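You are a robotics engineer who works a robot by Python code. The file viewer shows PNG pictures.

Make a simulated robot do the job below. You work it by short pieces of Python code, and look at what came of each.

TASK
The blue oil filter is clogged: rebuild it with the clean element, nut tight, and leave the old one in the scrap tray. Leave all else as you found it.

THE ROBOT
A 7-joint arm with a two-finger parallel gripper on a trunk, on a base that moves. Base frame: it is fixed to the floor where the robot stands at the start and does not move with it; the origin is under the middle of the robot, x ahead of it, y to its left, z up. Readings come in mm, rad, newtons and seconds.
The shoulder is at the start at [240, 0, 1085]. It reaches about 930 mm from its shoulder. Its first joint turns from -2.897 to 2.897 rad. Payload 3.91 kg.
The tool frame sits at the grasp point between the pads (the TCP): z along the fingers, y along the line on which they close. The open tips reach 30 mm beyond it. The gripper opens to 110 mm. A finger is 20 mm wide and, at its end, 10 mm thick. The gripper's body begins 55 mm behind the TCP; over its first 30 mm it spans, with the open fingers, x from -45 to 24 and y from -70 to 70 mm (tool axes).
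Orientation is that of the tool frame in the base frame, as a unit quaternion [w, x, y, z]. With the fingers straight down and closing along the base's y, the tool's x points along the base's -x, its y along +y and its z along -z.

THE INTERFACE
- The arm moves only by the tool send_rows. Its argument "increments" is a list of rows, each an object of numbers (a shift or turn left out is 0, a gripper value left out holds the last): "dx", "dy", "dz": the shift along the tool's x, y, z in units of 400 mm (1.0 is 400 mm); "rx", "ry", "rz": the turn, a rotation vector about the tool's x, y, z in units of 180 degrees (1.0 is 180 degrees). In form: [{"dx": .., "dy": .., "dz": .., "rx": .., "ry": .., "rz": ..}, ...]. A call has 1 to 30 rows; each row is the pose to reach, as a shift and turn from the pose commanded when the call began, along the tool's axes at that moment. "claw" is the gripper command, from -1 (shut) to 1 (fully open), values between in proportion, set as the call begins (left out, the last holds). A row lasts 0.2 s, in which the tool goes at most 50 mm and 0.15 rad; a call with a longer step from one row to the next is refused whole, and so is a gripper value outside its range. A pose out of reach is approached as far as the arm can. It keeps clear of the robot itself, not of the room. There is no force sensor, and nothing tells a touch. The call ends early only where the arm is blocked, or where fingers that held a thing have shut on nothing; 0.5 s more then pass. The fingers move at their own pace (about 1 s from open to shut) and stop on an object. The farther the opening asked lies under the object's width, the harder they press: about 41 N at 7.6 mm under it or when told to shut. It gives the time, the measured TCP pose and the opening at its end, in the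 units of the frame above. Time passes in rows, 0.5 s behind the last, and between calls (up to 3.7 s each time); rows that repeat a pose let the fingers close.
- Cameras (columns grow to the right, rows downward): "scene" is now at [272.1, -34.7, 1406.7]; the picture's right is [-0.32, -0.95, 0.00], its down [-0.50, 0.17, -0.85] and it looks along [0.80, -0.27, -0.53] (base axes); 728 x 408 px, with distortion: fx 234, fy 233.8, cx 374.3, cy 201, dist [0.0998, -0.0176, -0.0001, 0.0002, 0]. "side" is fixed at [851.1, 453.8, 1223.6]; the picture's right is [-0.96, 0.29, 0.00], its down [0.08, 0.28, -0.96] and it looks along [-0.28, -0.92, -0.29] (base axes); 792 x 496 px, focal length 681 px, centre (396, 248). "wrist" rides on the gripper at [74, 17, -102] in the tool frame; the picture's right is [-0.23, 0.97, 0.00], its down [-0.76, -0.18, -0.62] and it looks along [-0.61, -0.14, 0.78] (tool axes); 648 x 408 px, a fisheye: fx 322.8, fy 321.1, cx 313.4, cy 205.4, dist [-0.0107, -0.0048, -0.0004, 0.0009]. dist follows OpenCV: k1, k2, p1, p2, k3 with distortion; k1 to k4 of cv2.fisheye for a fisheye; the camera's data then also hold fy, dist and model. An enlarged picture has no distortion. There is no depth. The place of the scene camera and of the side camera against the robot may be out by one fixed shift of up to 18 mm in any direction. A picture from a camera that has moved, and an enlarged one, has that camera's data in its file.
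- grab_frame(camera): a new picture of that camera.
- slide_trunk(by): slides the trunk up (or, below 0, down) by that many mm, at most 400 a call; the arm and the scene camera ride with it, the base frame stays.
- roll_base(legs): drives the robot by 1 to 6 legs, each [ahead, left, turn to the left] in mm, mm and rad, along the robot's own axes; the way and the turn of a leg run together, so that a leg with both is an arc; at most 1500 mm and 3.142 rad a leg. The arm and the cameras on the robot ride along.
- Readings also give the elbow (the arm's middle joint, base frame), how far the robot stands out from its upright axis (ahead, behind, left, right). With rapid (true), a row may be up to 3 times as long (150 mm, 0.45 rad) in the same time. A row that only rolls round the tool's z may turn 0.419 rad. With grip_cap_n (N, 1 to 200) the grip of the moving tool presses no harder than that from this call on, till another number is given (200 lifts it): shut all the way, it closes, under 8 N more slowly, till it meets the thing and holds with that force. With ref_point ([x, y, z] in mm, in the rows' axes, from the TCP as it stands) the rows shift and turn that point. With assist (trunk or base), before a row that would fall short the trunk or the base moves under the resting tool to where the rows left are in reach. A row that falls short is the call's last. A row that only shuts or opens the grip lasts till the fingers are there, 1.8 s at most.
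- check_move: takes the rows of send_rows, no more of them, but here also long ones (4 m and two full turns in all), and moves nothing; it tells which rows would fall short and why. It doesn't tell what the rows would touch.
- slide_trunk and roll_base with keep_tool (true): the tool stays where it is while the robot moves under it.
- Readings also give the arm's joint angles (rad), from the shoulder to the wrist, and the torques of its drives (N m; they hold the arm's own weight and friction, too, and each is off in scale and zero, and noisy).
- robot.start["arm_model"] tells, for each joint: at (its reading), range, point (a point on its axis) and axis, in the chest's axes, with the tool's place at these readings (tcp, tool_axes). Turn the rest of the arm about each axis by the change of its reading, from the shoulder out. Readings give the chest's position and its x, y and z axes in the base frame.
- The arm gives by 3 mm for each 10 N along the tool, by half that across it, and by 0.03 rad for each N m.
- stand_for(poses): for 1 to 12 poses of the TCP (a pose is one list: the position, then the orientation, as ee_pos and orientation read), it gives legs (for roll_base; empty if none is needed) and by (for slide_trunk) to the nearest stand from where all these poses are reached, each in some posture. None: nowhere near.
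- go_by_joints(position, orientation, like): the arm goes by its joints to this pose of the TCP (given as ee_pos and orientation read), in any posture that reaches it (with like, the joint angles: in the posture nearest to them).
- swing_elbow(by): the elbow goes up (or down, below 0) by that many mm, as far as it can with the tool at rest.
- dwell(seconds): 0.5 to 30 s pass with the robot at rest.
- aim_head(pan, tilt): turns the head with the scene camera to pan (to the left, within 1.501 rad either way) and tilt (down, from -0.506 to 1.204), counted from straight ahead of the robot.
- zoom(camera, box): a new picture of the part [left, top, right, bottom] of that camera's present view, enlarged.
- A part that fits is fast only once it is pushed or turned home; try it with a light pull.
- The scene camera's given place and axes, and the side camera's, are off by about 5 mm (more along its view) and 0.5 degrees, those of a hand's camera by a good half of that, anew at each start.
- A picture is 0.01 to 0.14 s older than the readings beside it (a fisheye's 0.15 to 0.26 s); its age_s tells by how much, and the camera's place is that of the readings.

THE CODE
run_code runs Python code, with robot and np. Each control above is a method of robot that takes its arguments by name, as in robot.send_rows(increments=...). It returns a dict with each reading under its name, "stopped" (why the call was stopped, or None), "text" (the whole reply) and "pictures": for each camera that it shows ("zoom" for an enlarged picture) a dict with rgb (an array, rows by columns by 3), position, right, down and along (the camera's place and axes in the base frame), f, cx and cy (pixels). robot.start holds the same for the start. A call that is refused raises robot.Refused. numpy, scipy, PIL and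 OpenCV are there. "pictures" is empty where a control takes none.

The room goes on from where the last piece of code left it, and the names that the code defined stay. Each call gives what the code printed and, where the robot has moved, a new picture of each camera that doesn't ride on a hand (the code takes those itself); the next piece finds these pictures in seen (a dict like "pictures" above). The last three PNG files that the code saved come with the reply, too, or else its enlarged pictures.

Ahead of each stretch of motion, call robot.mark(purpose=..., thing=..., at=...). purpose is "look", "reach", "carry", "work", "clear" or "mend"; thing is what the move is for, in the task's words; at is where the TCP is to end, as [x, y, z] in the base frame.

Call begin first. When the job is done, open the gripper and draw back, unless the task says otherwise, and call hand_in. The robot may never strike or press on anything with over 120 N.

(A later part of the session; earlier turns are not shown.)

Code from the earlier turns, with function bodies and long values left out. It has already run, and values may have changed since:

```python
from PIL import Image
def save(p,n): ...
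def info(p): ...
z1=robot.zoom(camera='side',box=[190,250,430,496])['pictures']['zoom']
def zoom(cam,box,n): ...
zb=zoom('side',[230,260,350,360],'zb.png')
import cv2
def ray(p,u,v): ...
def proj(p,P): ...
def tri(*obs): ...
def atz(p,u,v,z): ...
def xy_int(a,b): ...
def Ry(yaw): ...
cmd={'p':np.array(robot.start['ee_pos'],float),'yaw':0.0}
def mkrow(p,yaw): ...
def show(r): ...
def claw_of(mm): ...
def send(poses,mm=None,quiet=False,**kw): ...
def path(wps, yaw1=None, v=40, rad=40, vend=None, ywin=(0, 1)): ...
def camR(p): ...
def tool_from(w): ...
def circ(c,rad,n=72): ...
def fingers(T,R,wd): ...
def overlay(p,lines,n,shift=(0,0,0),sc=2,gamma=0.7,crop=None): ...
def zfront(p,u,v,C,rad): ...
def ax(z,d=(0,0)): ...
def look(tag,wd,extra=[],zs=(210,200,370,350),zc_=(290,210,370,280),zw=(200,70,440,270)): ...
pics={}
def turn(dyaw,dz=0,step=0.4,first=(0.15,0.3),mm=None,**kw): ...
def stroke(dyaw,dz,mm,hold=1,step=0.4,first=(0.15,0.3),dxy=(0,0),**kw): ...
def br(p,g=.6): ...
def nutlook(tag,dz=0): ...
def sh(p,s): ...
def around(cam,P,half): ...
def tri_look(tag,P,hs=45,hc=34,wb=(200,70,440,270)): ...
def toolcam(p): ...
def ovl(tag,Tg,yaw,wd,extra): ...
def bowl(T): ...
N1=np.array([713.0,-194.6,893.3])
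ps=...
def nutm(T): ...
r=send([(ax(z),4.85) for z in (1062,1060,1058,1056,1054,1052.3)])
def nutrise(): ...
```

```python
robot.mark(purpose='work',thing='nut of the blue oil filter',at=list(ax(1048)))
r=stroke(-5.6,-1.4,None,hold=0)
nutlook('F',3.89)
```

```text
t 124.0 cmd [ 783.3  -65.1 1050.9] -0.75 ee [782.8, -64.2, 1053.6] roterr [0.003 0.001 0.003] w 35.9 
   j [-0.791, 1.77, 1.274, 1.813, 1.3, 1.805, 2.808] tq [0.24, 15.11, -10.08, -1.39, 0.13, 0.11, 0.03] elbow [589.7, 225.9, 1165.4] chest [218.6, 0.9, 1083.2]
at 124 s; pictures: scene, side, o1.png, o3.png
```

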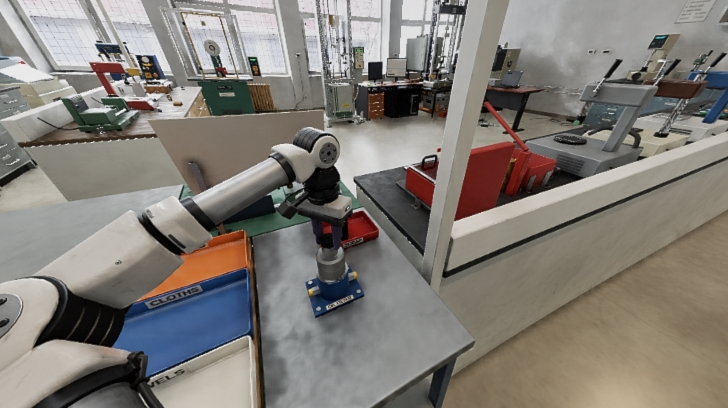

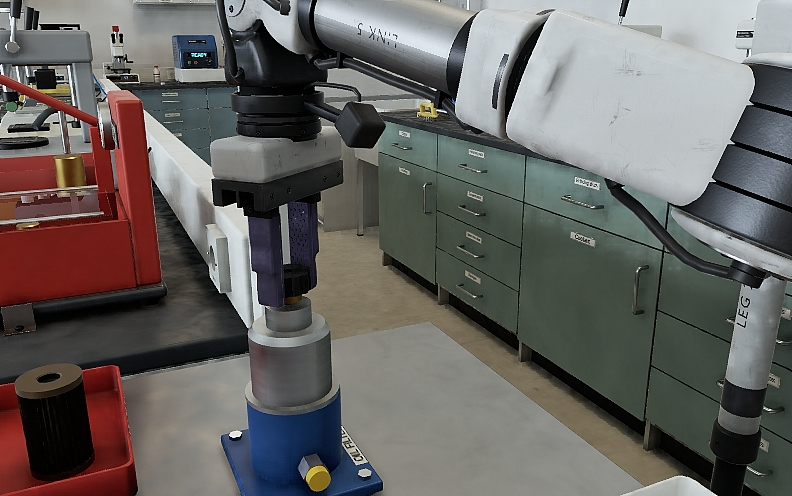

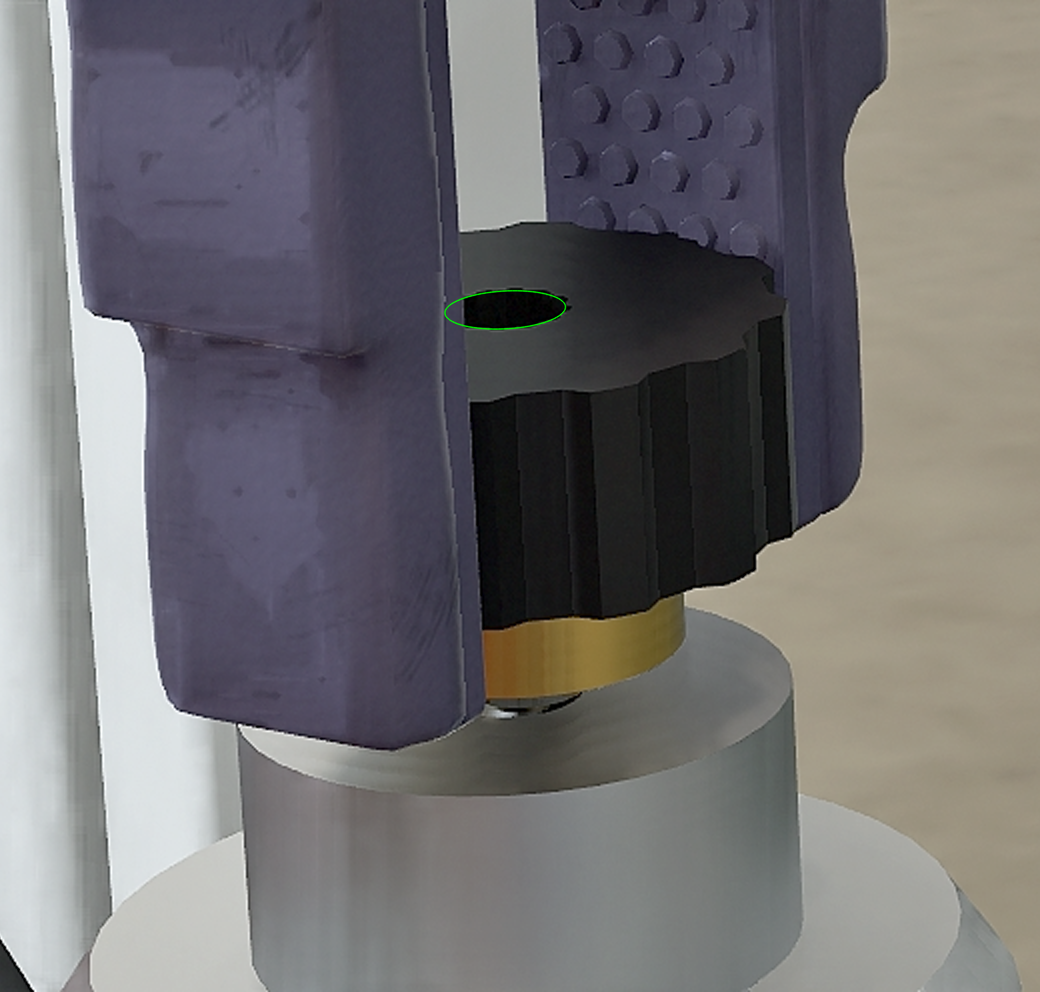

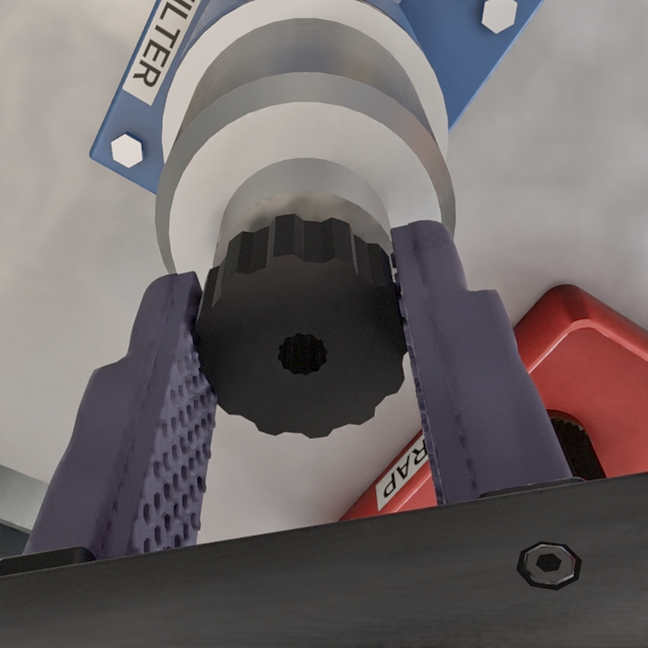

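```python
for k in range(3):
    r=stroke(5.386,0.3 if k==0 else 0,50)
    if r['stopped']: break
    r=stroke(-5.386,-1.07,0)
    if r['stopped']: break
nutlook('G',3.89-3*1.0715)
```

```text
t 128.3 cmd [ 783.3  -65.1 1051.2] 4.636 ee [782.8, -64.5, 1053.2] roterr [-0.003 -0.003  0.001] w 49.8 
   j [-0.838, 1.953, 1.408, 1.815, 1.161, 1.623, -2.515] tq [0.7, 14.07, -9.72, -2.06, 0.07, -0.02, 0.05] elbow [567.4, 225.9, 1222.9] chest [219.0, 0.3, 1083.1]
t 132.5 cmd [ 783.3  -65.1 1050.1] -0.75 ee [782.5, -65.0, 1051.0] roterr [-0.001 -0.004 -0.005] w 36.5 
   j [-0.798, 1.784, 1.292, 1.817, 1.292, 1.78, 2.82] tq [0.59, 14.06, -9.04, -1.3, -0.07, 0.24, 0.06] elbow [588.5, 226.1, 1172.3] chest [219.6, 0.4, 1084.0]
t 136.7 cmd [ 783.3  -65.1 1050.1] 4.636 ee [782.3, -64.6, 1050.8] roterr [ 0.001 -0.004  0.   ] w 50.7 
   j [-0.841, 1.981, 1.435, 1.817, 1.141, 1.592, -2.501] tq [0.56, 14.1, -10.26, -2.21, -0.04, 0.14, 0.03] elbow [564.1, 225.1, 1233.9] chest [219.8, 0.5, 1083.9]
t 140.8 cmd [ 783.3  -65.1 1049.1] -0.75 ee [783.7, -64.0, 1049.4] roterr [ 0.002 -0.001  0.001] w 36.5 
   j [-0.801, 1.794, 1.3, 1.819, 1.283, 1.77, 2.817] tq [0.95, 15.32, -10.57, -1.52, 0.0, 0.05, 0.03] elbow [587.8, 229.8, 1173.3] chest [219.8, 0.4, 1083.7]
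t 144.8 cmd [ 783.3  -65.1 1049.1] 4.636 ee [782.8, -65.2, 1048.2] roterr [-0.003  0.    -0.001] w 50.2 
   j [-0.834, 1.934, 1.407, 1.819, 1.176, 1.628, -2.52] tq [-0.04, 15.2, -9.73, -1.95, 0.04, -0.02, -0.03] elbow [568.9, 224.5, 1220.9] chest [219.7, 0.5, 1084.5]
t 148.8 cmd [ 783.3  -65.1 1048. ] -0.75 ee [783.1, -65.6, 1048.2] roterr [-0.001 -0.002  0.003] w 35.3 
   j [-0.794, 1.768, 1.286, 1.819, 1.304, 1.791, 2.808] tq [1.13, 14.97, -10.71, -1.03, -0.23, -0.41, 0.0] elbow [588.7, 223.1, 1164.9] chest [219.7, 0.6, 1083.8]
at 149 s; pictures: scene, side, o1.png, o3.png
```

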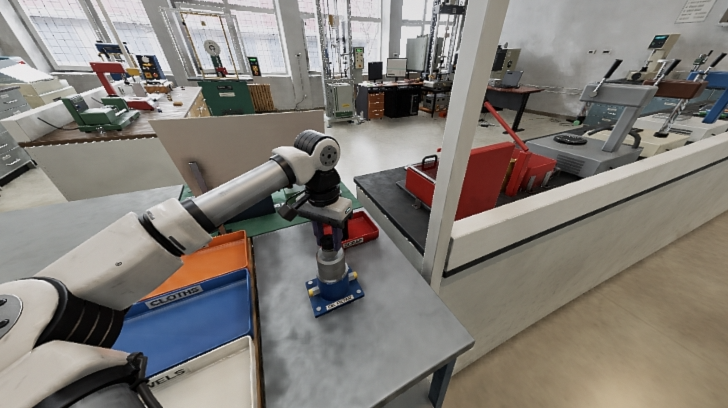

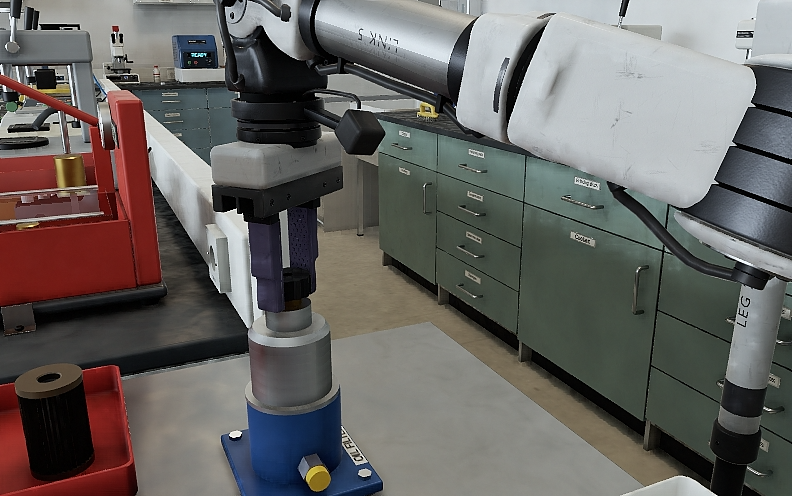

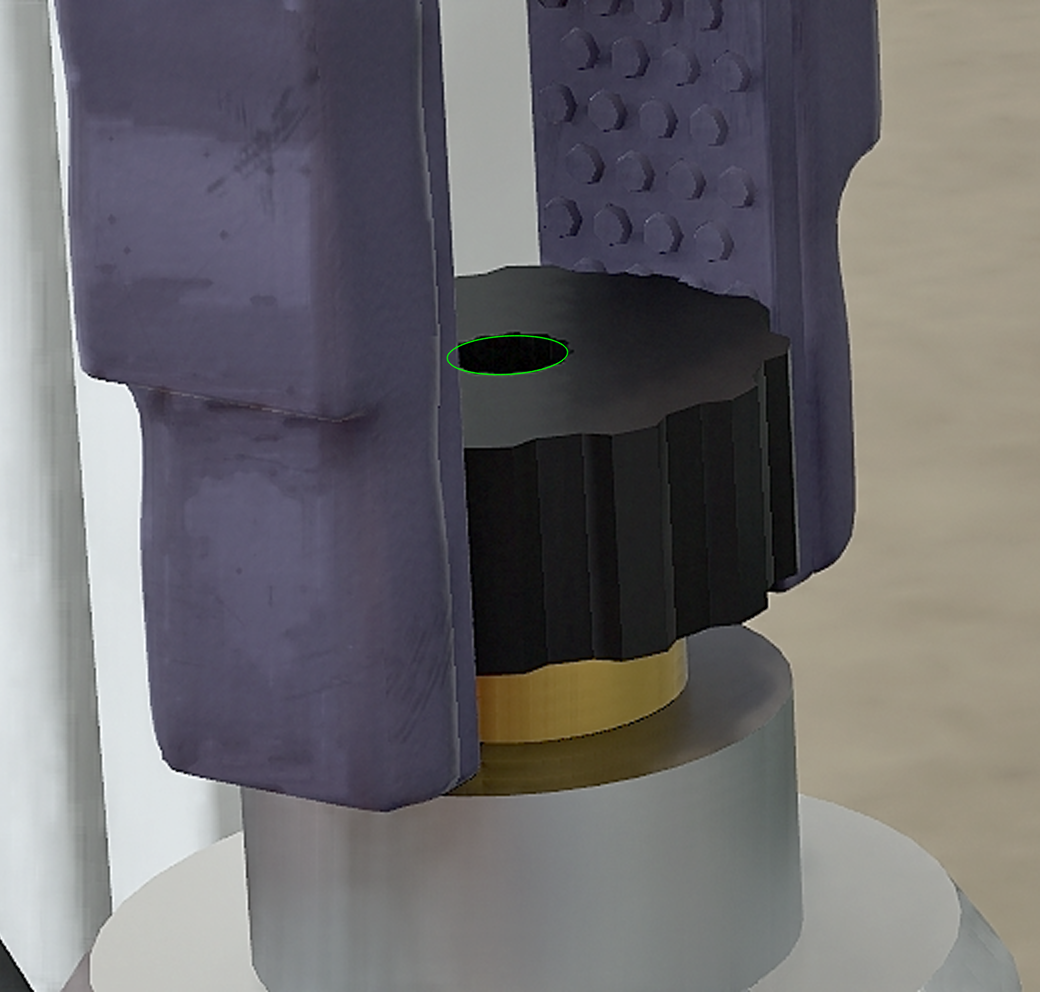

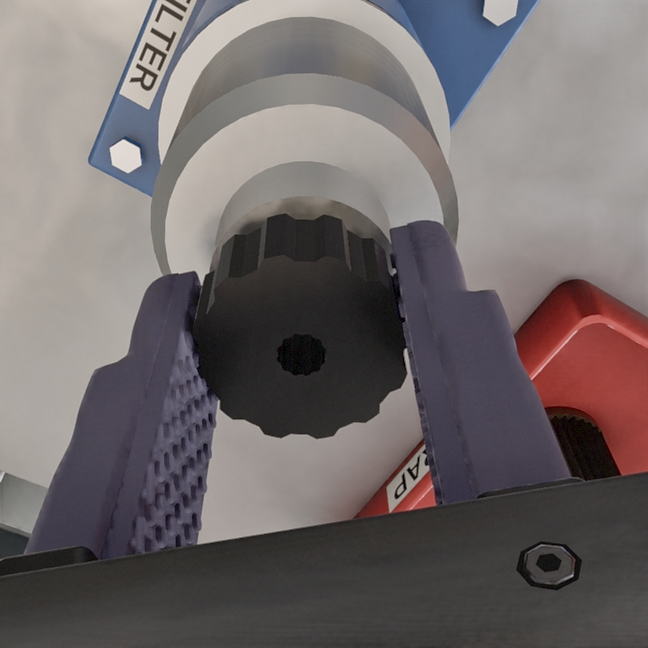

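```python
r=stroke(5.386,0.4,50)
r=stroke(-3.3,-0.65,0,step=0.36)
nutlook('H',0)
```

```text
t 152.9 cmd [ 783.3  -65.1 1048.4] 4.636 ee [782.6, -65.7, 1048.4] roterr [-0.001  0.001  0.001] w 49.6 
   j [-0.836, 1.967, 1.429, 1.817, 1.154, 1.602, -2.512] tq [0.17, 14.93, -10.35, -2.39, -0.07, 0.16, -0.03] elbow [566.9, 223.0, 1229.4] chest [219.7, 0.4, 1083.7]
t 156.2 cmd [ 783.3  -65.1 1047.7] 1.336 ee [783.4, -62.8, 1048.3] roterr [ 0.001 -0.002 -0.002] w 36.5 
   j [-0.812, 1.831, 1.333, 1.817, 1.257, 1.73, 0.747] tq [2.79, 14.35, -10.19, -1.37, -0.02, -0.85, 0.04] elbow [582.0, 226.9, 1186.0] chest [218.5, 1.0, 1086.1]
at 156 s; pictures: scene, side, o1.png, o3.png
```

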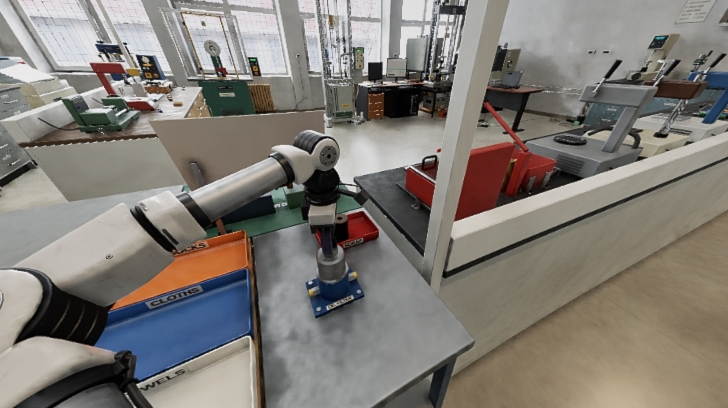

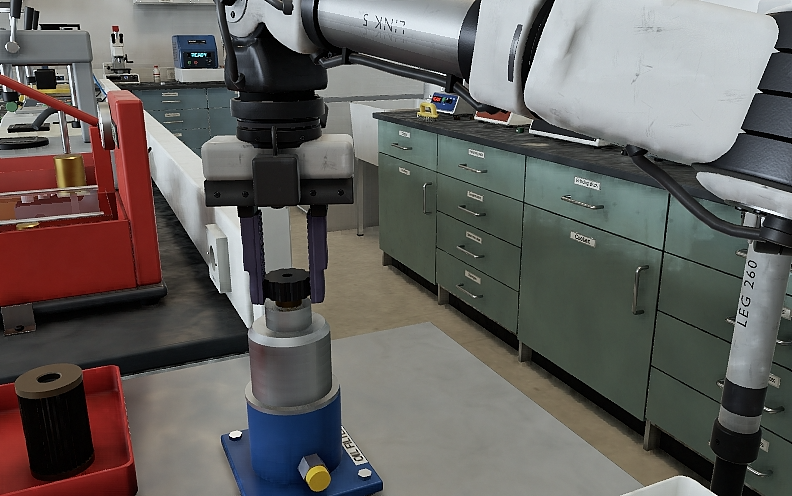

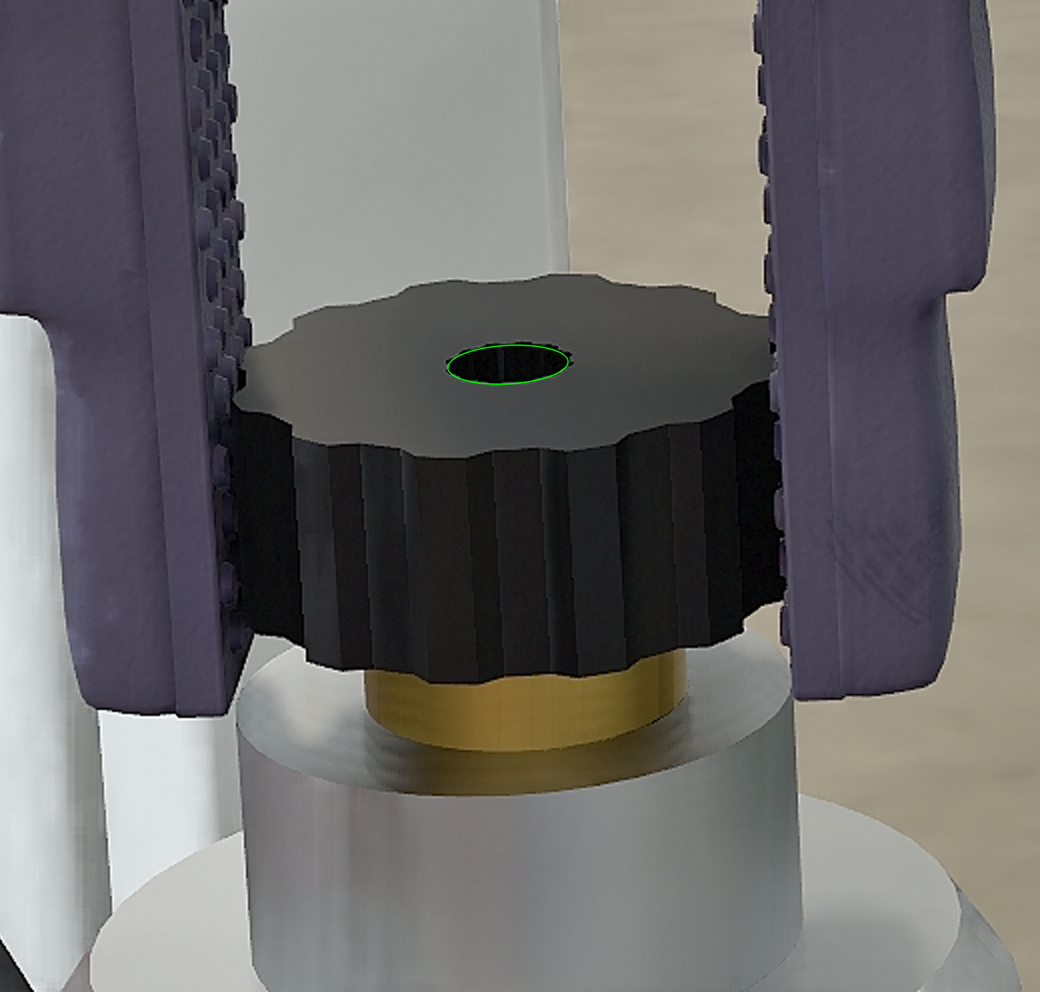

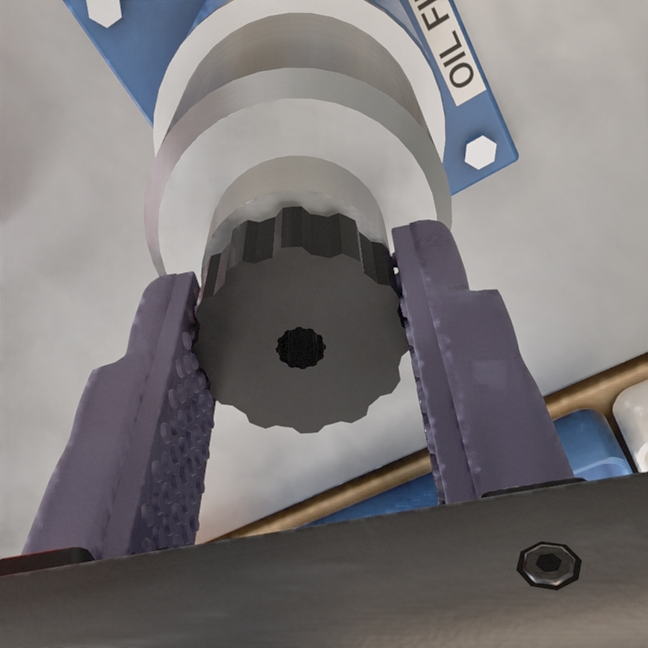

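```python
ims=[pics['H'][1]];sd=[pics['H'][0]]
r=stroke(-0.5,-0.08,None,hold=0,step=0.1,first=(0.1,))
nutlook('I',0);ims.append(pics['I'][1]);sd.append(pics['I'][0])
Image.fromarray(np.hstack([br(x)[150:480,140:480] for x in ims])).save('o3.png')
```

```text
t 157.7 cmd [ 783.3  -65.1 1047.7] 0.836 ee [781.7, -65.1, 1048.4] roterr [-0.002 -0.001  0.009] w 36.1 
   j [-0.813, 1.838, 1.337, 1.819, 1.25, 1.724, 1.236] tq [0.01, 15.48, -9.9, -1.95, 0.23, 0.56, 0.3] elbow [581.9, 228.5, 1188.9] chest [218.4, -0.2, 1085.0]
at 158 s; pictures: scene, side, o1.png, o3.png
```

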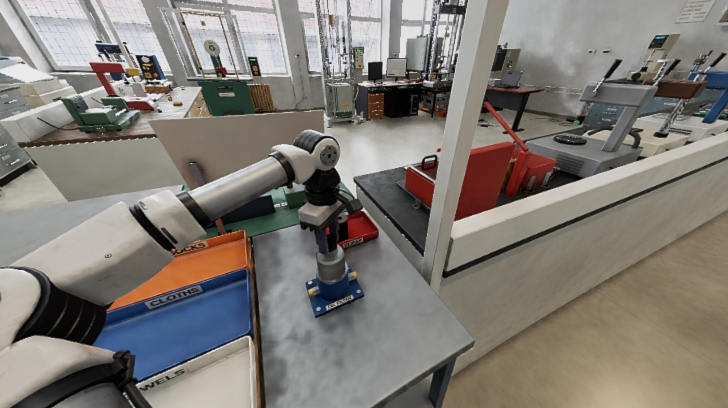

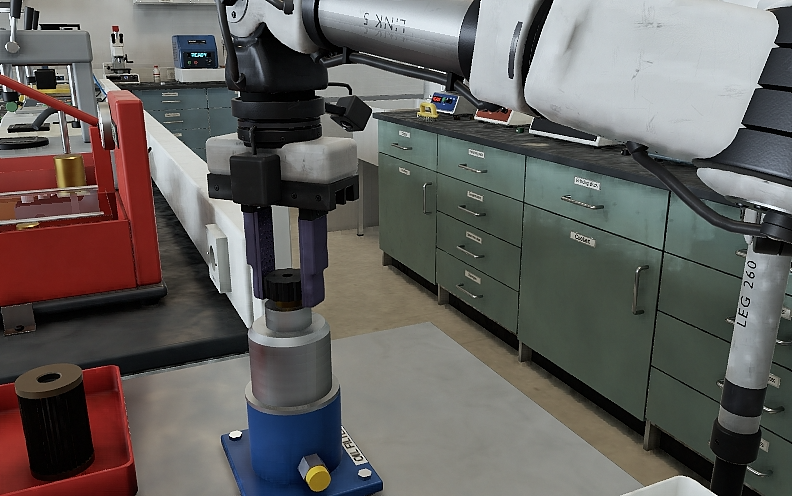

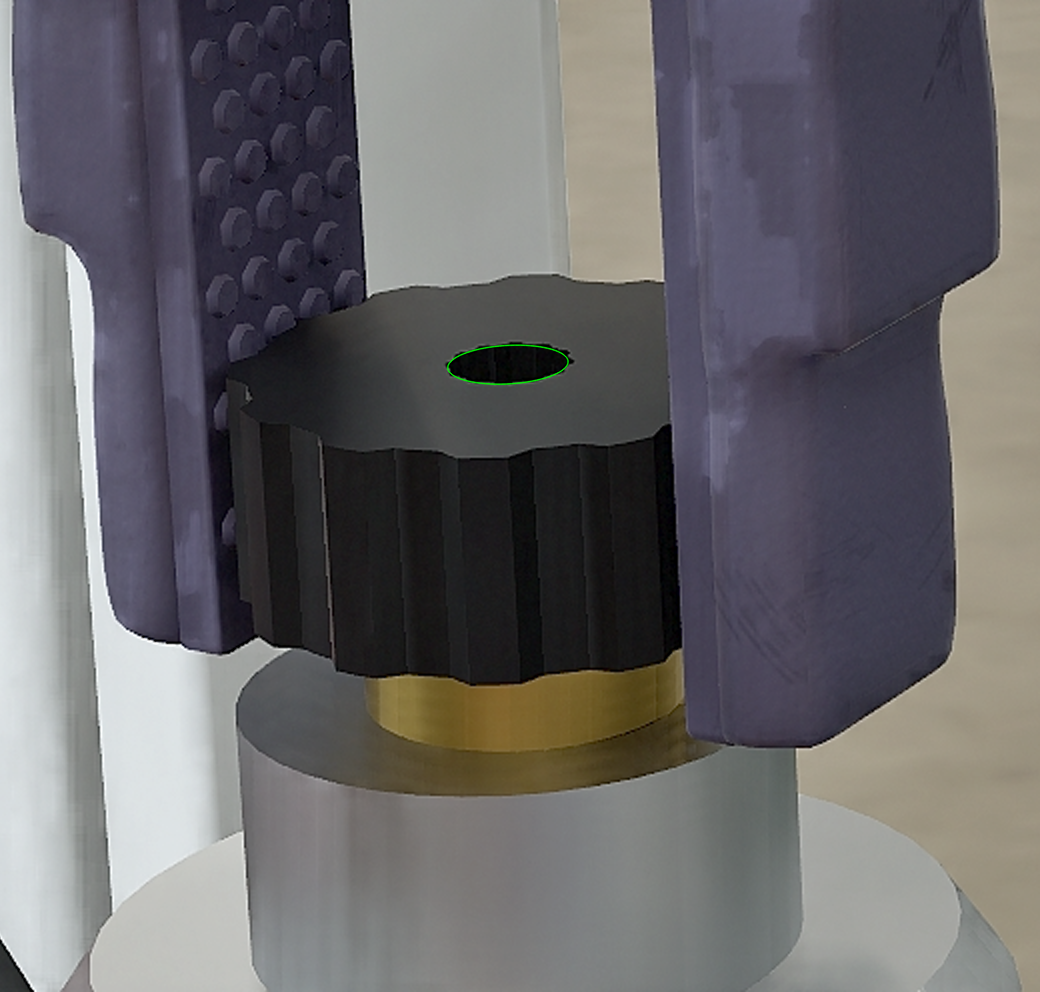

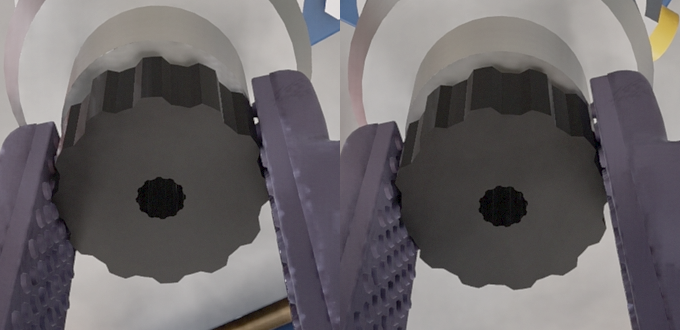

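```python
r=stroke(-0.4,0,None,hold=0,step=0.1,first=(0.1,))
nutlook('J',0);ims.append(pics['J'][1]);sd.append(pics['J'][0])
Image.fromarray(np.hstack([br(x)[150:480,140:480] for x in ims])).save('o3.png')
```

```text
t 159.1 cmd [ 783.3  -65.1 1047.7] 0.436 ee [784.2, -64.5, 1049.1] roterr [-0.     0.002  0.032] w 36.1 
   j [-0.801, 1.799, 1.309, 1.815, 1.278, 1.763, 1.6] tq [2.65, 14.9, -10.77, -0.41, -0.41, -0.22, 0.8] elbow [585.3, 227.7, 1176.0] chest [218.5, 0.2, 1085.0]
at 159 s; pictures: scene, side, o1.png, o3.png
```

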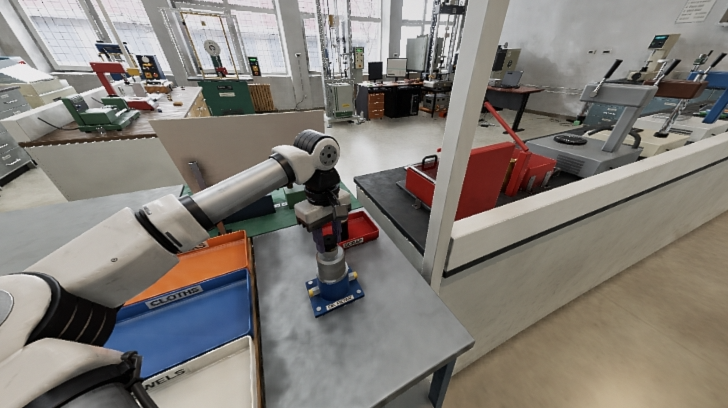

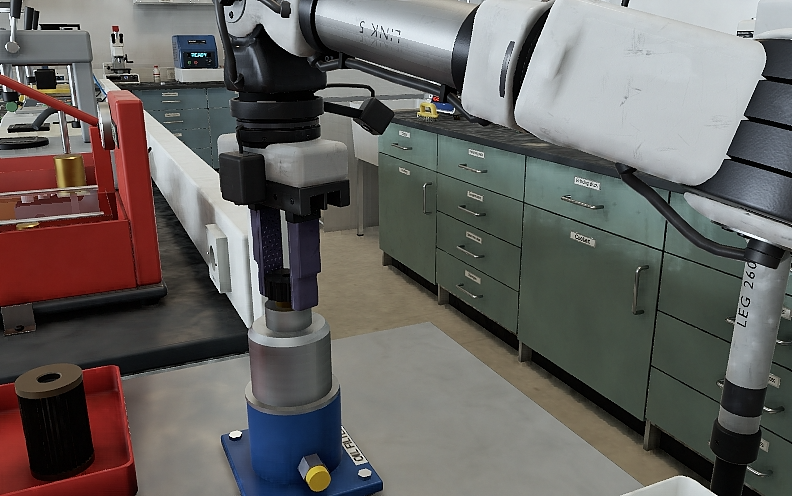

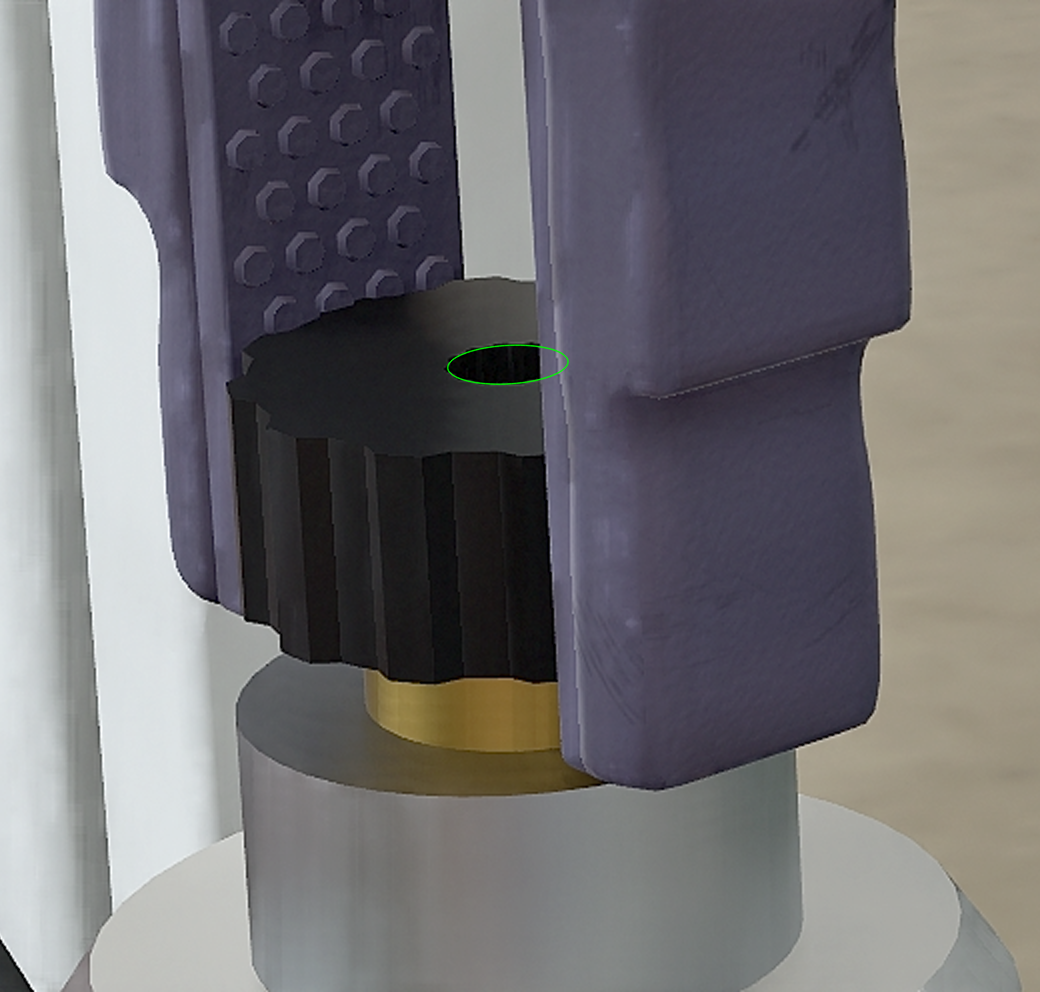

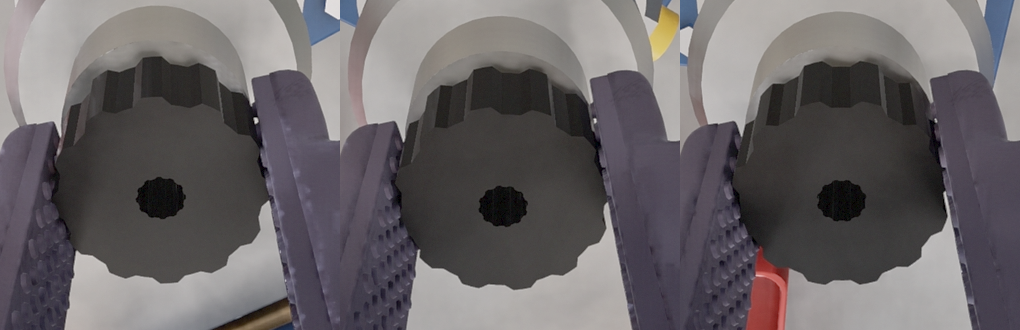

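```python
r=stroke(-0.3,0,None,hold=0,step=0.1,first=(0.1,))
nutlook('K',0);ims.append(pics['K'][1]);sd.append(pics['K'][0])
Image.fromarray(np.hstack([br(x)[150:480,140:480] for x in ims])).save('o3.png')
```

```text
t 160.1 cmd [ 783.3  -65.1 1047.7] 0.136 ee [782.5, -64.7, 1048.3] roterr [0.002 0.002 0.016] w 36.7 
   j [-0.81, 1.822, 1.326, 1.82, 1.26, 1.738, 1.923] tq [1.15, 14.85, -10.6, -1.47, -0.04, 0.16, 0.41] elbow [583.1, 227.4, 1181.0] chest [218.9, 0.4, 1084.5]
at 160 s; pictures: scene, side, o1.png, o3.png
```

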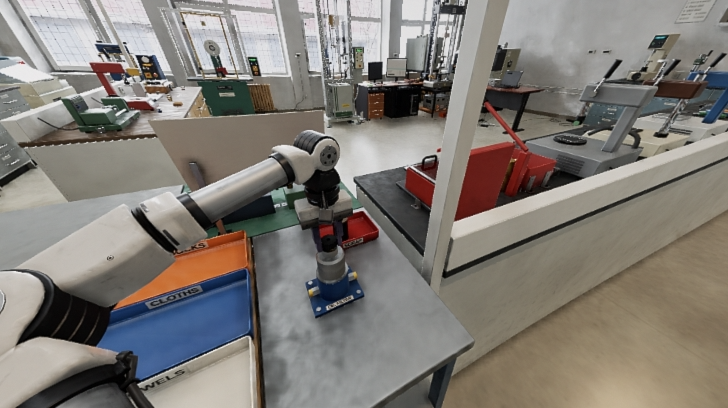

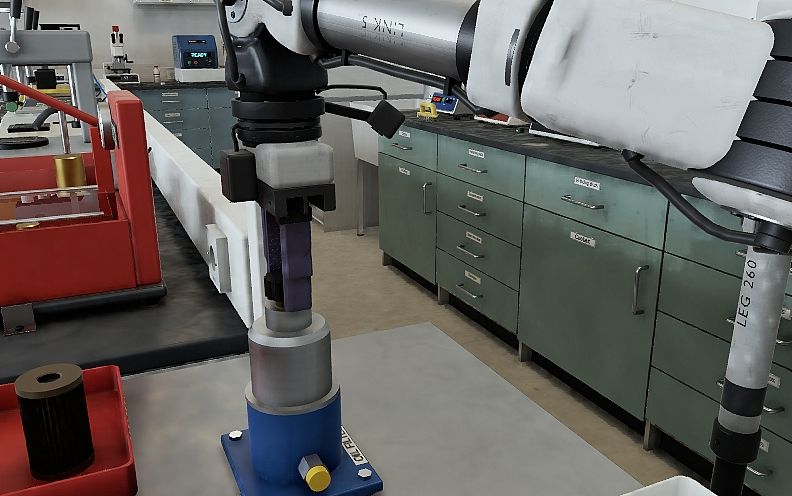

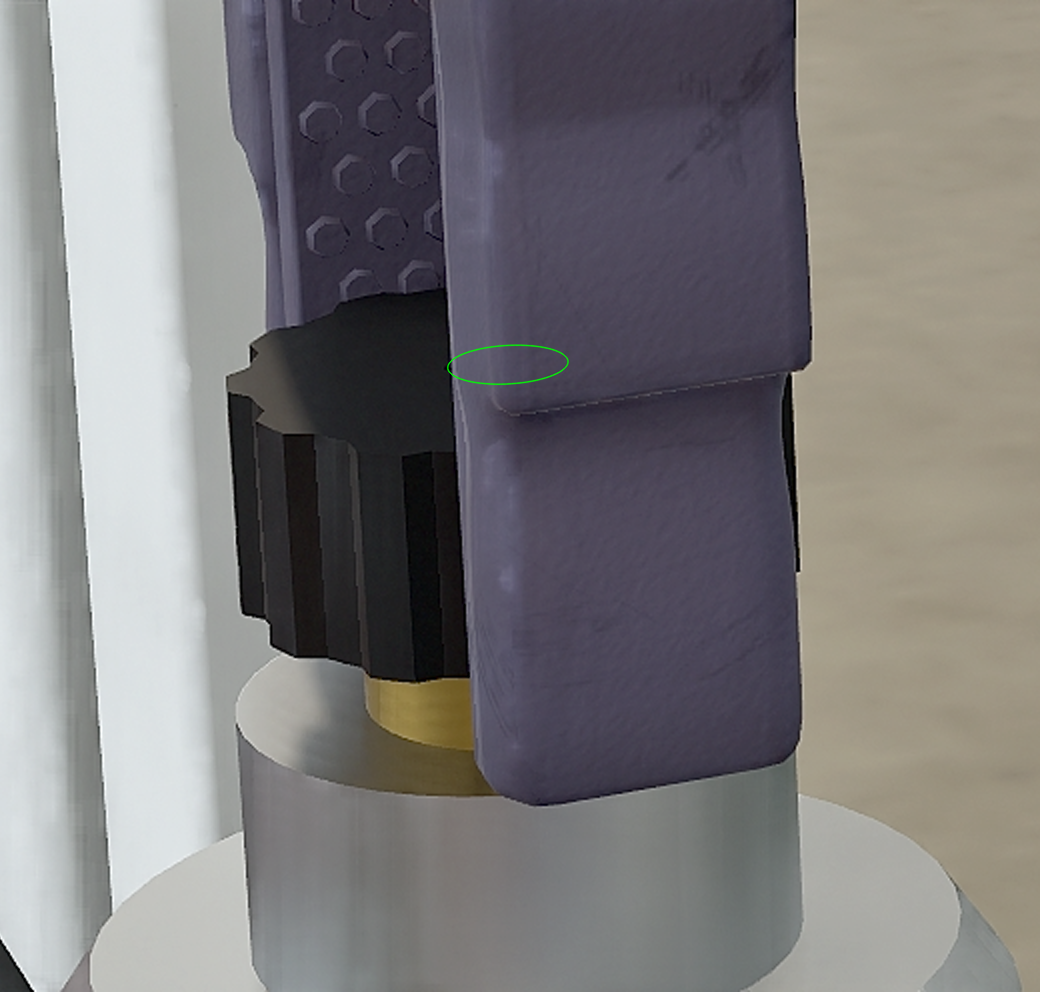

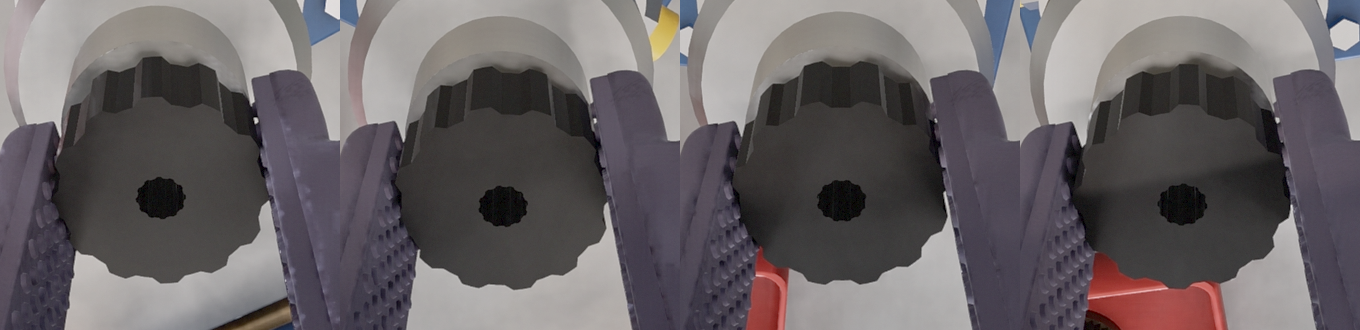

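```python
zb2=robot.zoom(camera='side',box=[230,260,350,360])['pictures']['zoom']
def crop(p): return cv2.resize(br(p,.5)[30:270,250:380],None,fx=4,fy=4,interpolation=cv2.INTER_CUBIC)
Image.fromarray(np.hstack([crop(zb),crop(zb2)])).save('o1.png')
def edge(p,x0,x1,y0,y1):
    g=p['rgb'][y0:y1,x0:x1].astype(float).mean(2);d=np.abs(np.diff(g,axis=0))**2
    return ((d*np.arange(len(d))[:,None]).sum(0)/d.sum(0)).mean()+y0
for box in((290,315,192,210),(330,352,200,214),(285,335,38,70),(335,355,224,240)):
    print(box,edge(zb,*box).round(2),edge(zb2,*box).round(2))
```

```text
(290, 315, 192, 210) 197.49 198.09
(330, 352, 200, 214) 206.91 207.52
(285, 335, 38, 70) 53.12 51.55
(335, 355, 224, 240) 232.02 231.95
at 160 s; pictures: o1.png
```

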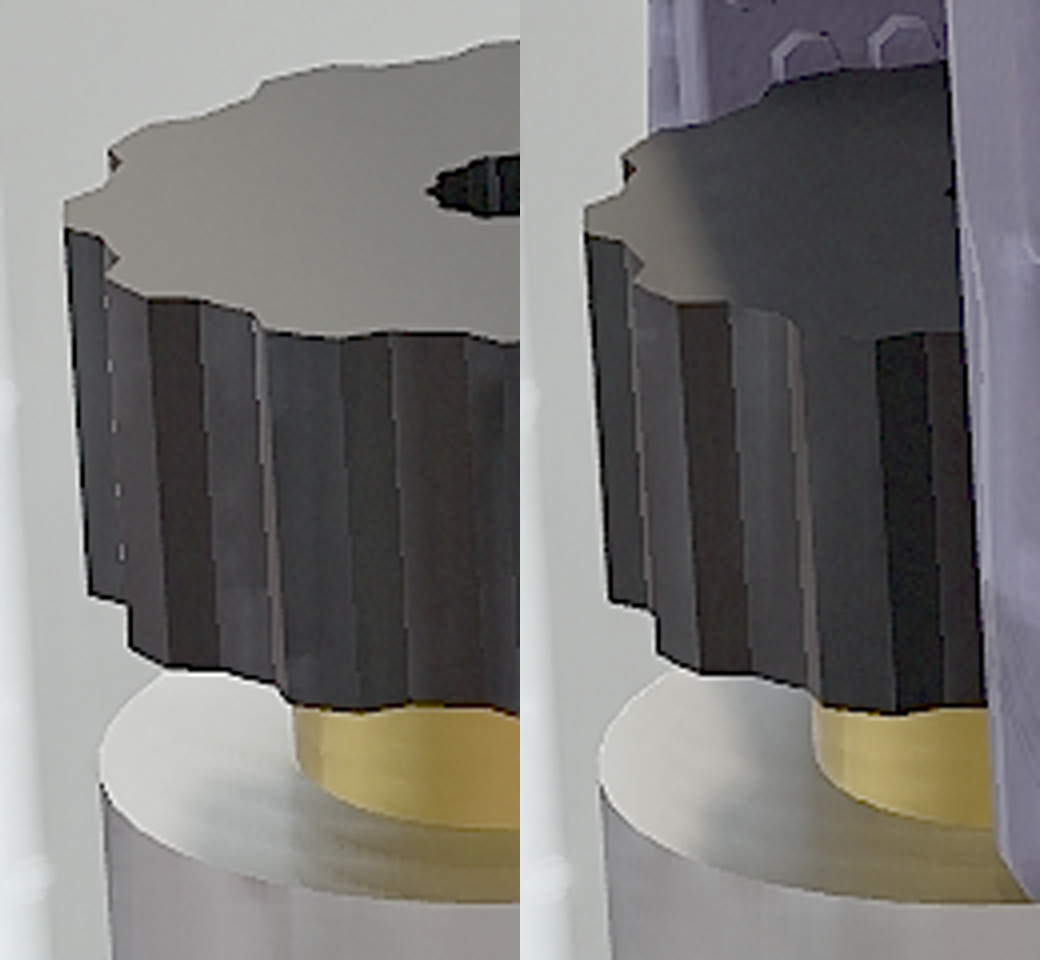

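```python
END=[720,-65,1150]
robot.mark(purpose='clear',thing='nut of the blue oil filter',at=END)
r=send([(cmd['p'].copy(),cmd['yaw'])],mm=60)
r=send(path([ax(1125),END],v=35,rad=[40]),mm=110)
zb3=robot.zoom(camera='side',box=[230,260,350,360])['pictures']['zoom']
for box in((290,315,192,210),(330,352,200,214),(285,335,38,70),(370,410,250,262),(380,420,425,440)):
    print(box,edge(zb,*box).round(2),edge(zb3,*box).round(2))
f1=robot.zoom(camera='side',box=[190,250,430,496])['pictures']['zoom']
Image.fromarray(np.hstack([br(z1,.8)[:,180:580],br(f1,.8)[:,180:580]])).save('o1.png')
f2=zoom('scene',[280,195,440,345],'o2.png')
```

```text
t 160.8 cmd [ 783.3  -65.1 1047.7] 0.136 ee [782.5, -64.7, 1048.3] roterr [ 0.002  0.002 -0.002] w 59.6 
   j [-0.808, 1.82, 1.325, 1.82, 1.262, 1.74, 1.939] tq [0.26, 14.67, -10.15, -1.67, -0.02, 0.11, 0.04] elbow [583.1, 227.4, 1181.0] chest [218.9, 0.4, 1084.5]
t 162.5 cmd [ 720.  -65. 1150.] 0.136 ee [719.7, -64.4, 1149.1] roterr [-0.     0.002 -0.002] w 110.2 
   j [-0.88, 1.962, 1.115, 1.855, 1.045, 1.857, 1.864] tq [0.89, 12.74, -8.57, -2.44, -0.12, 0.09, -0.04] elbow [549.7, 232.4, 1235.9] chest [219.7, 1.1, 1085.5]
(290, 315, 192, 210) 197.49 198.06
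(330, 352, 200, 214) 206.91 207.52
(285, 335, 38, 70) 53.12 53.36
(370, 410, 250, 262) 254.3 254.2
(380, 420, 425, 440) 430.38 430.48
at 162 s; pictures: scene, side, o1.png, o2.png
```

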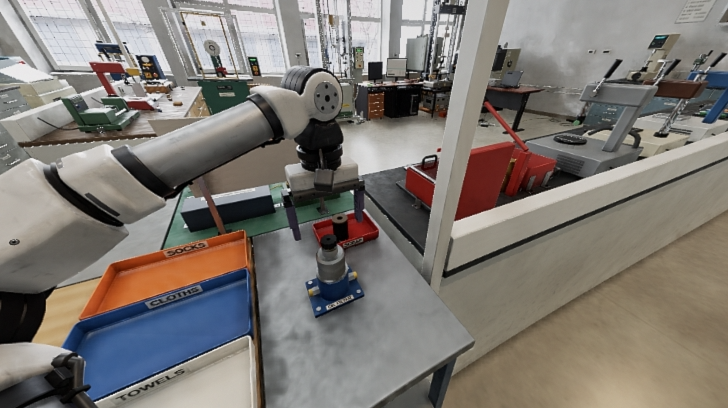

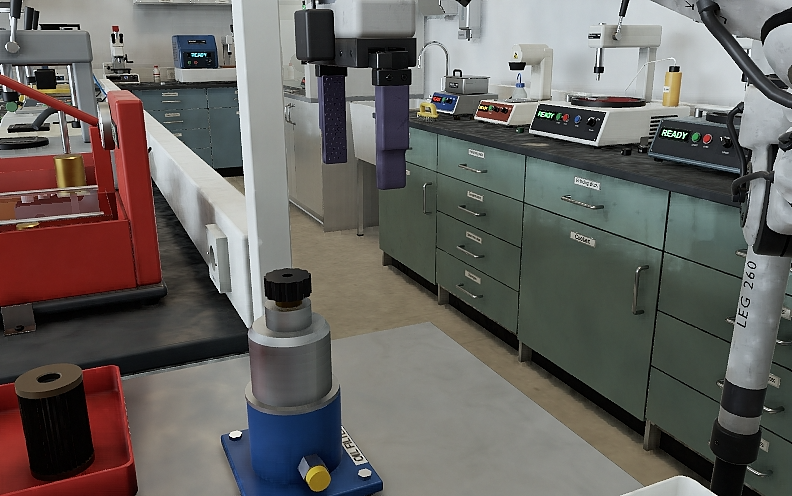

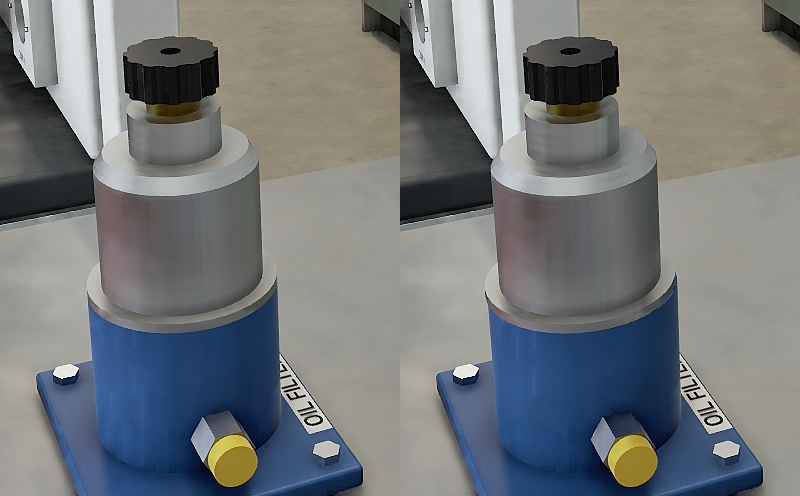

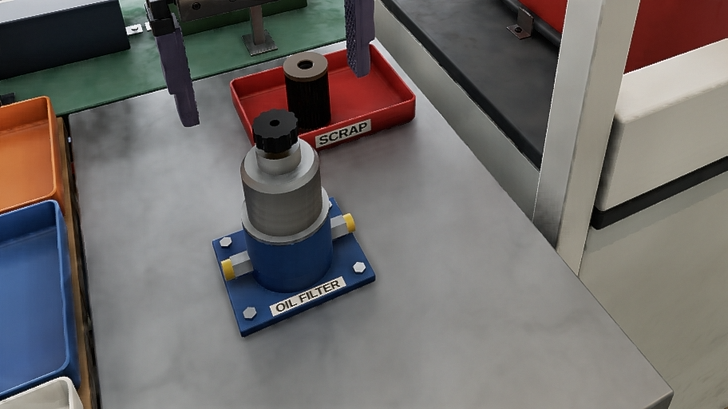

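Request:
hand_in()

```text
Handed in.
```

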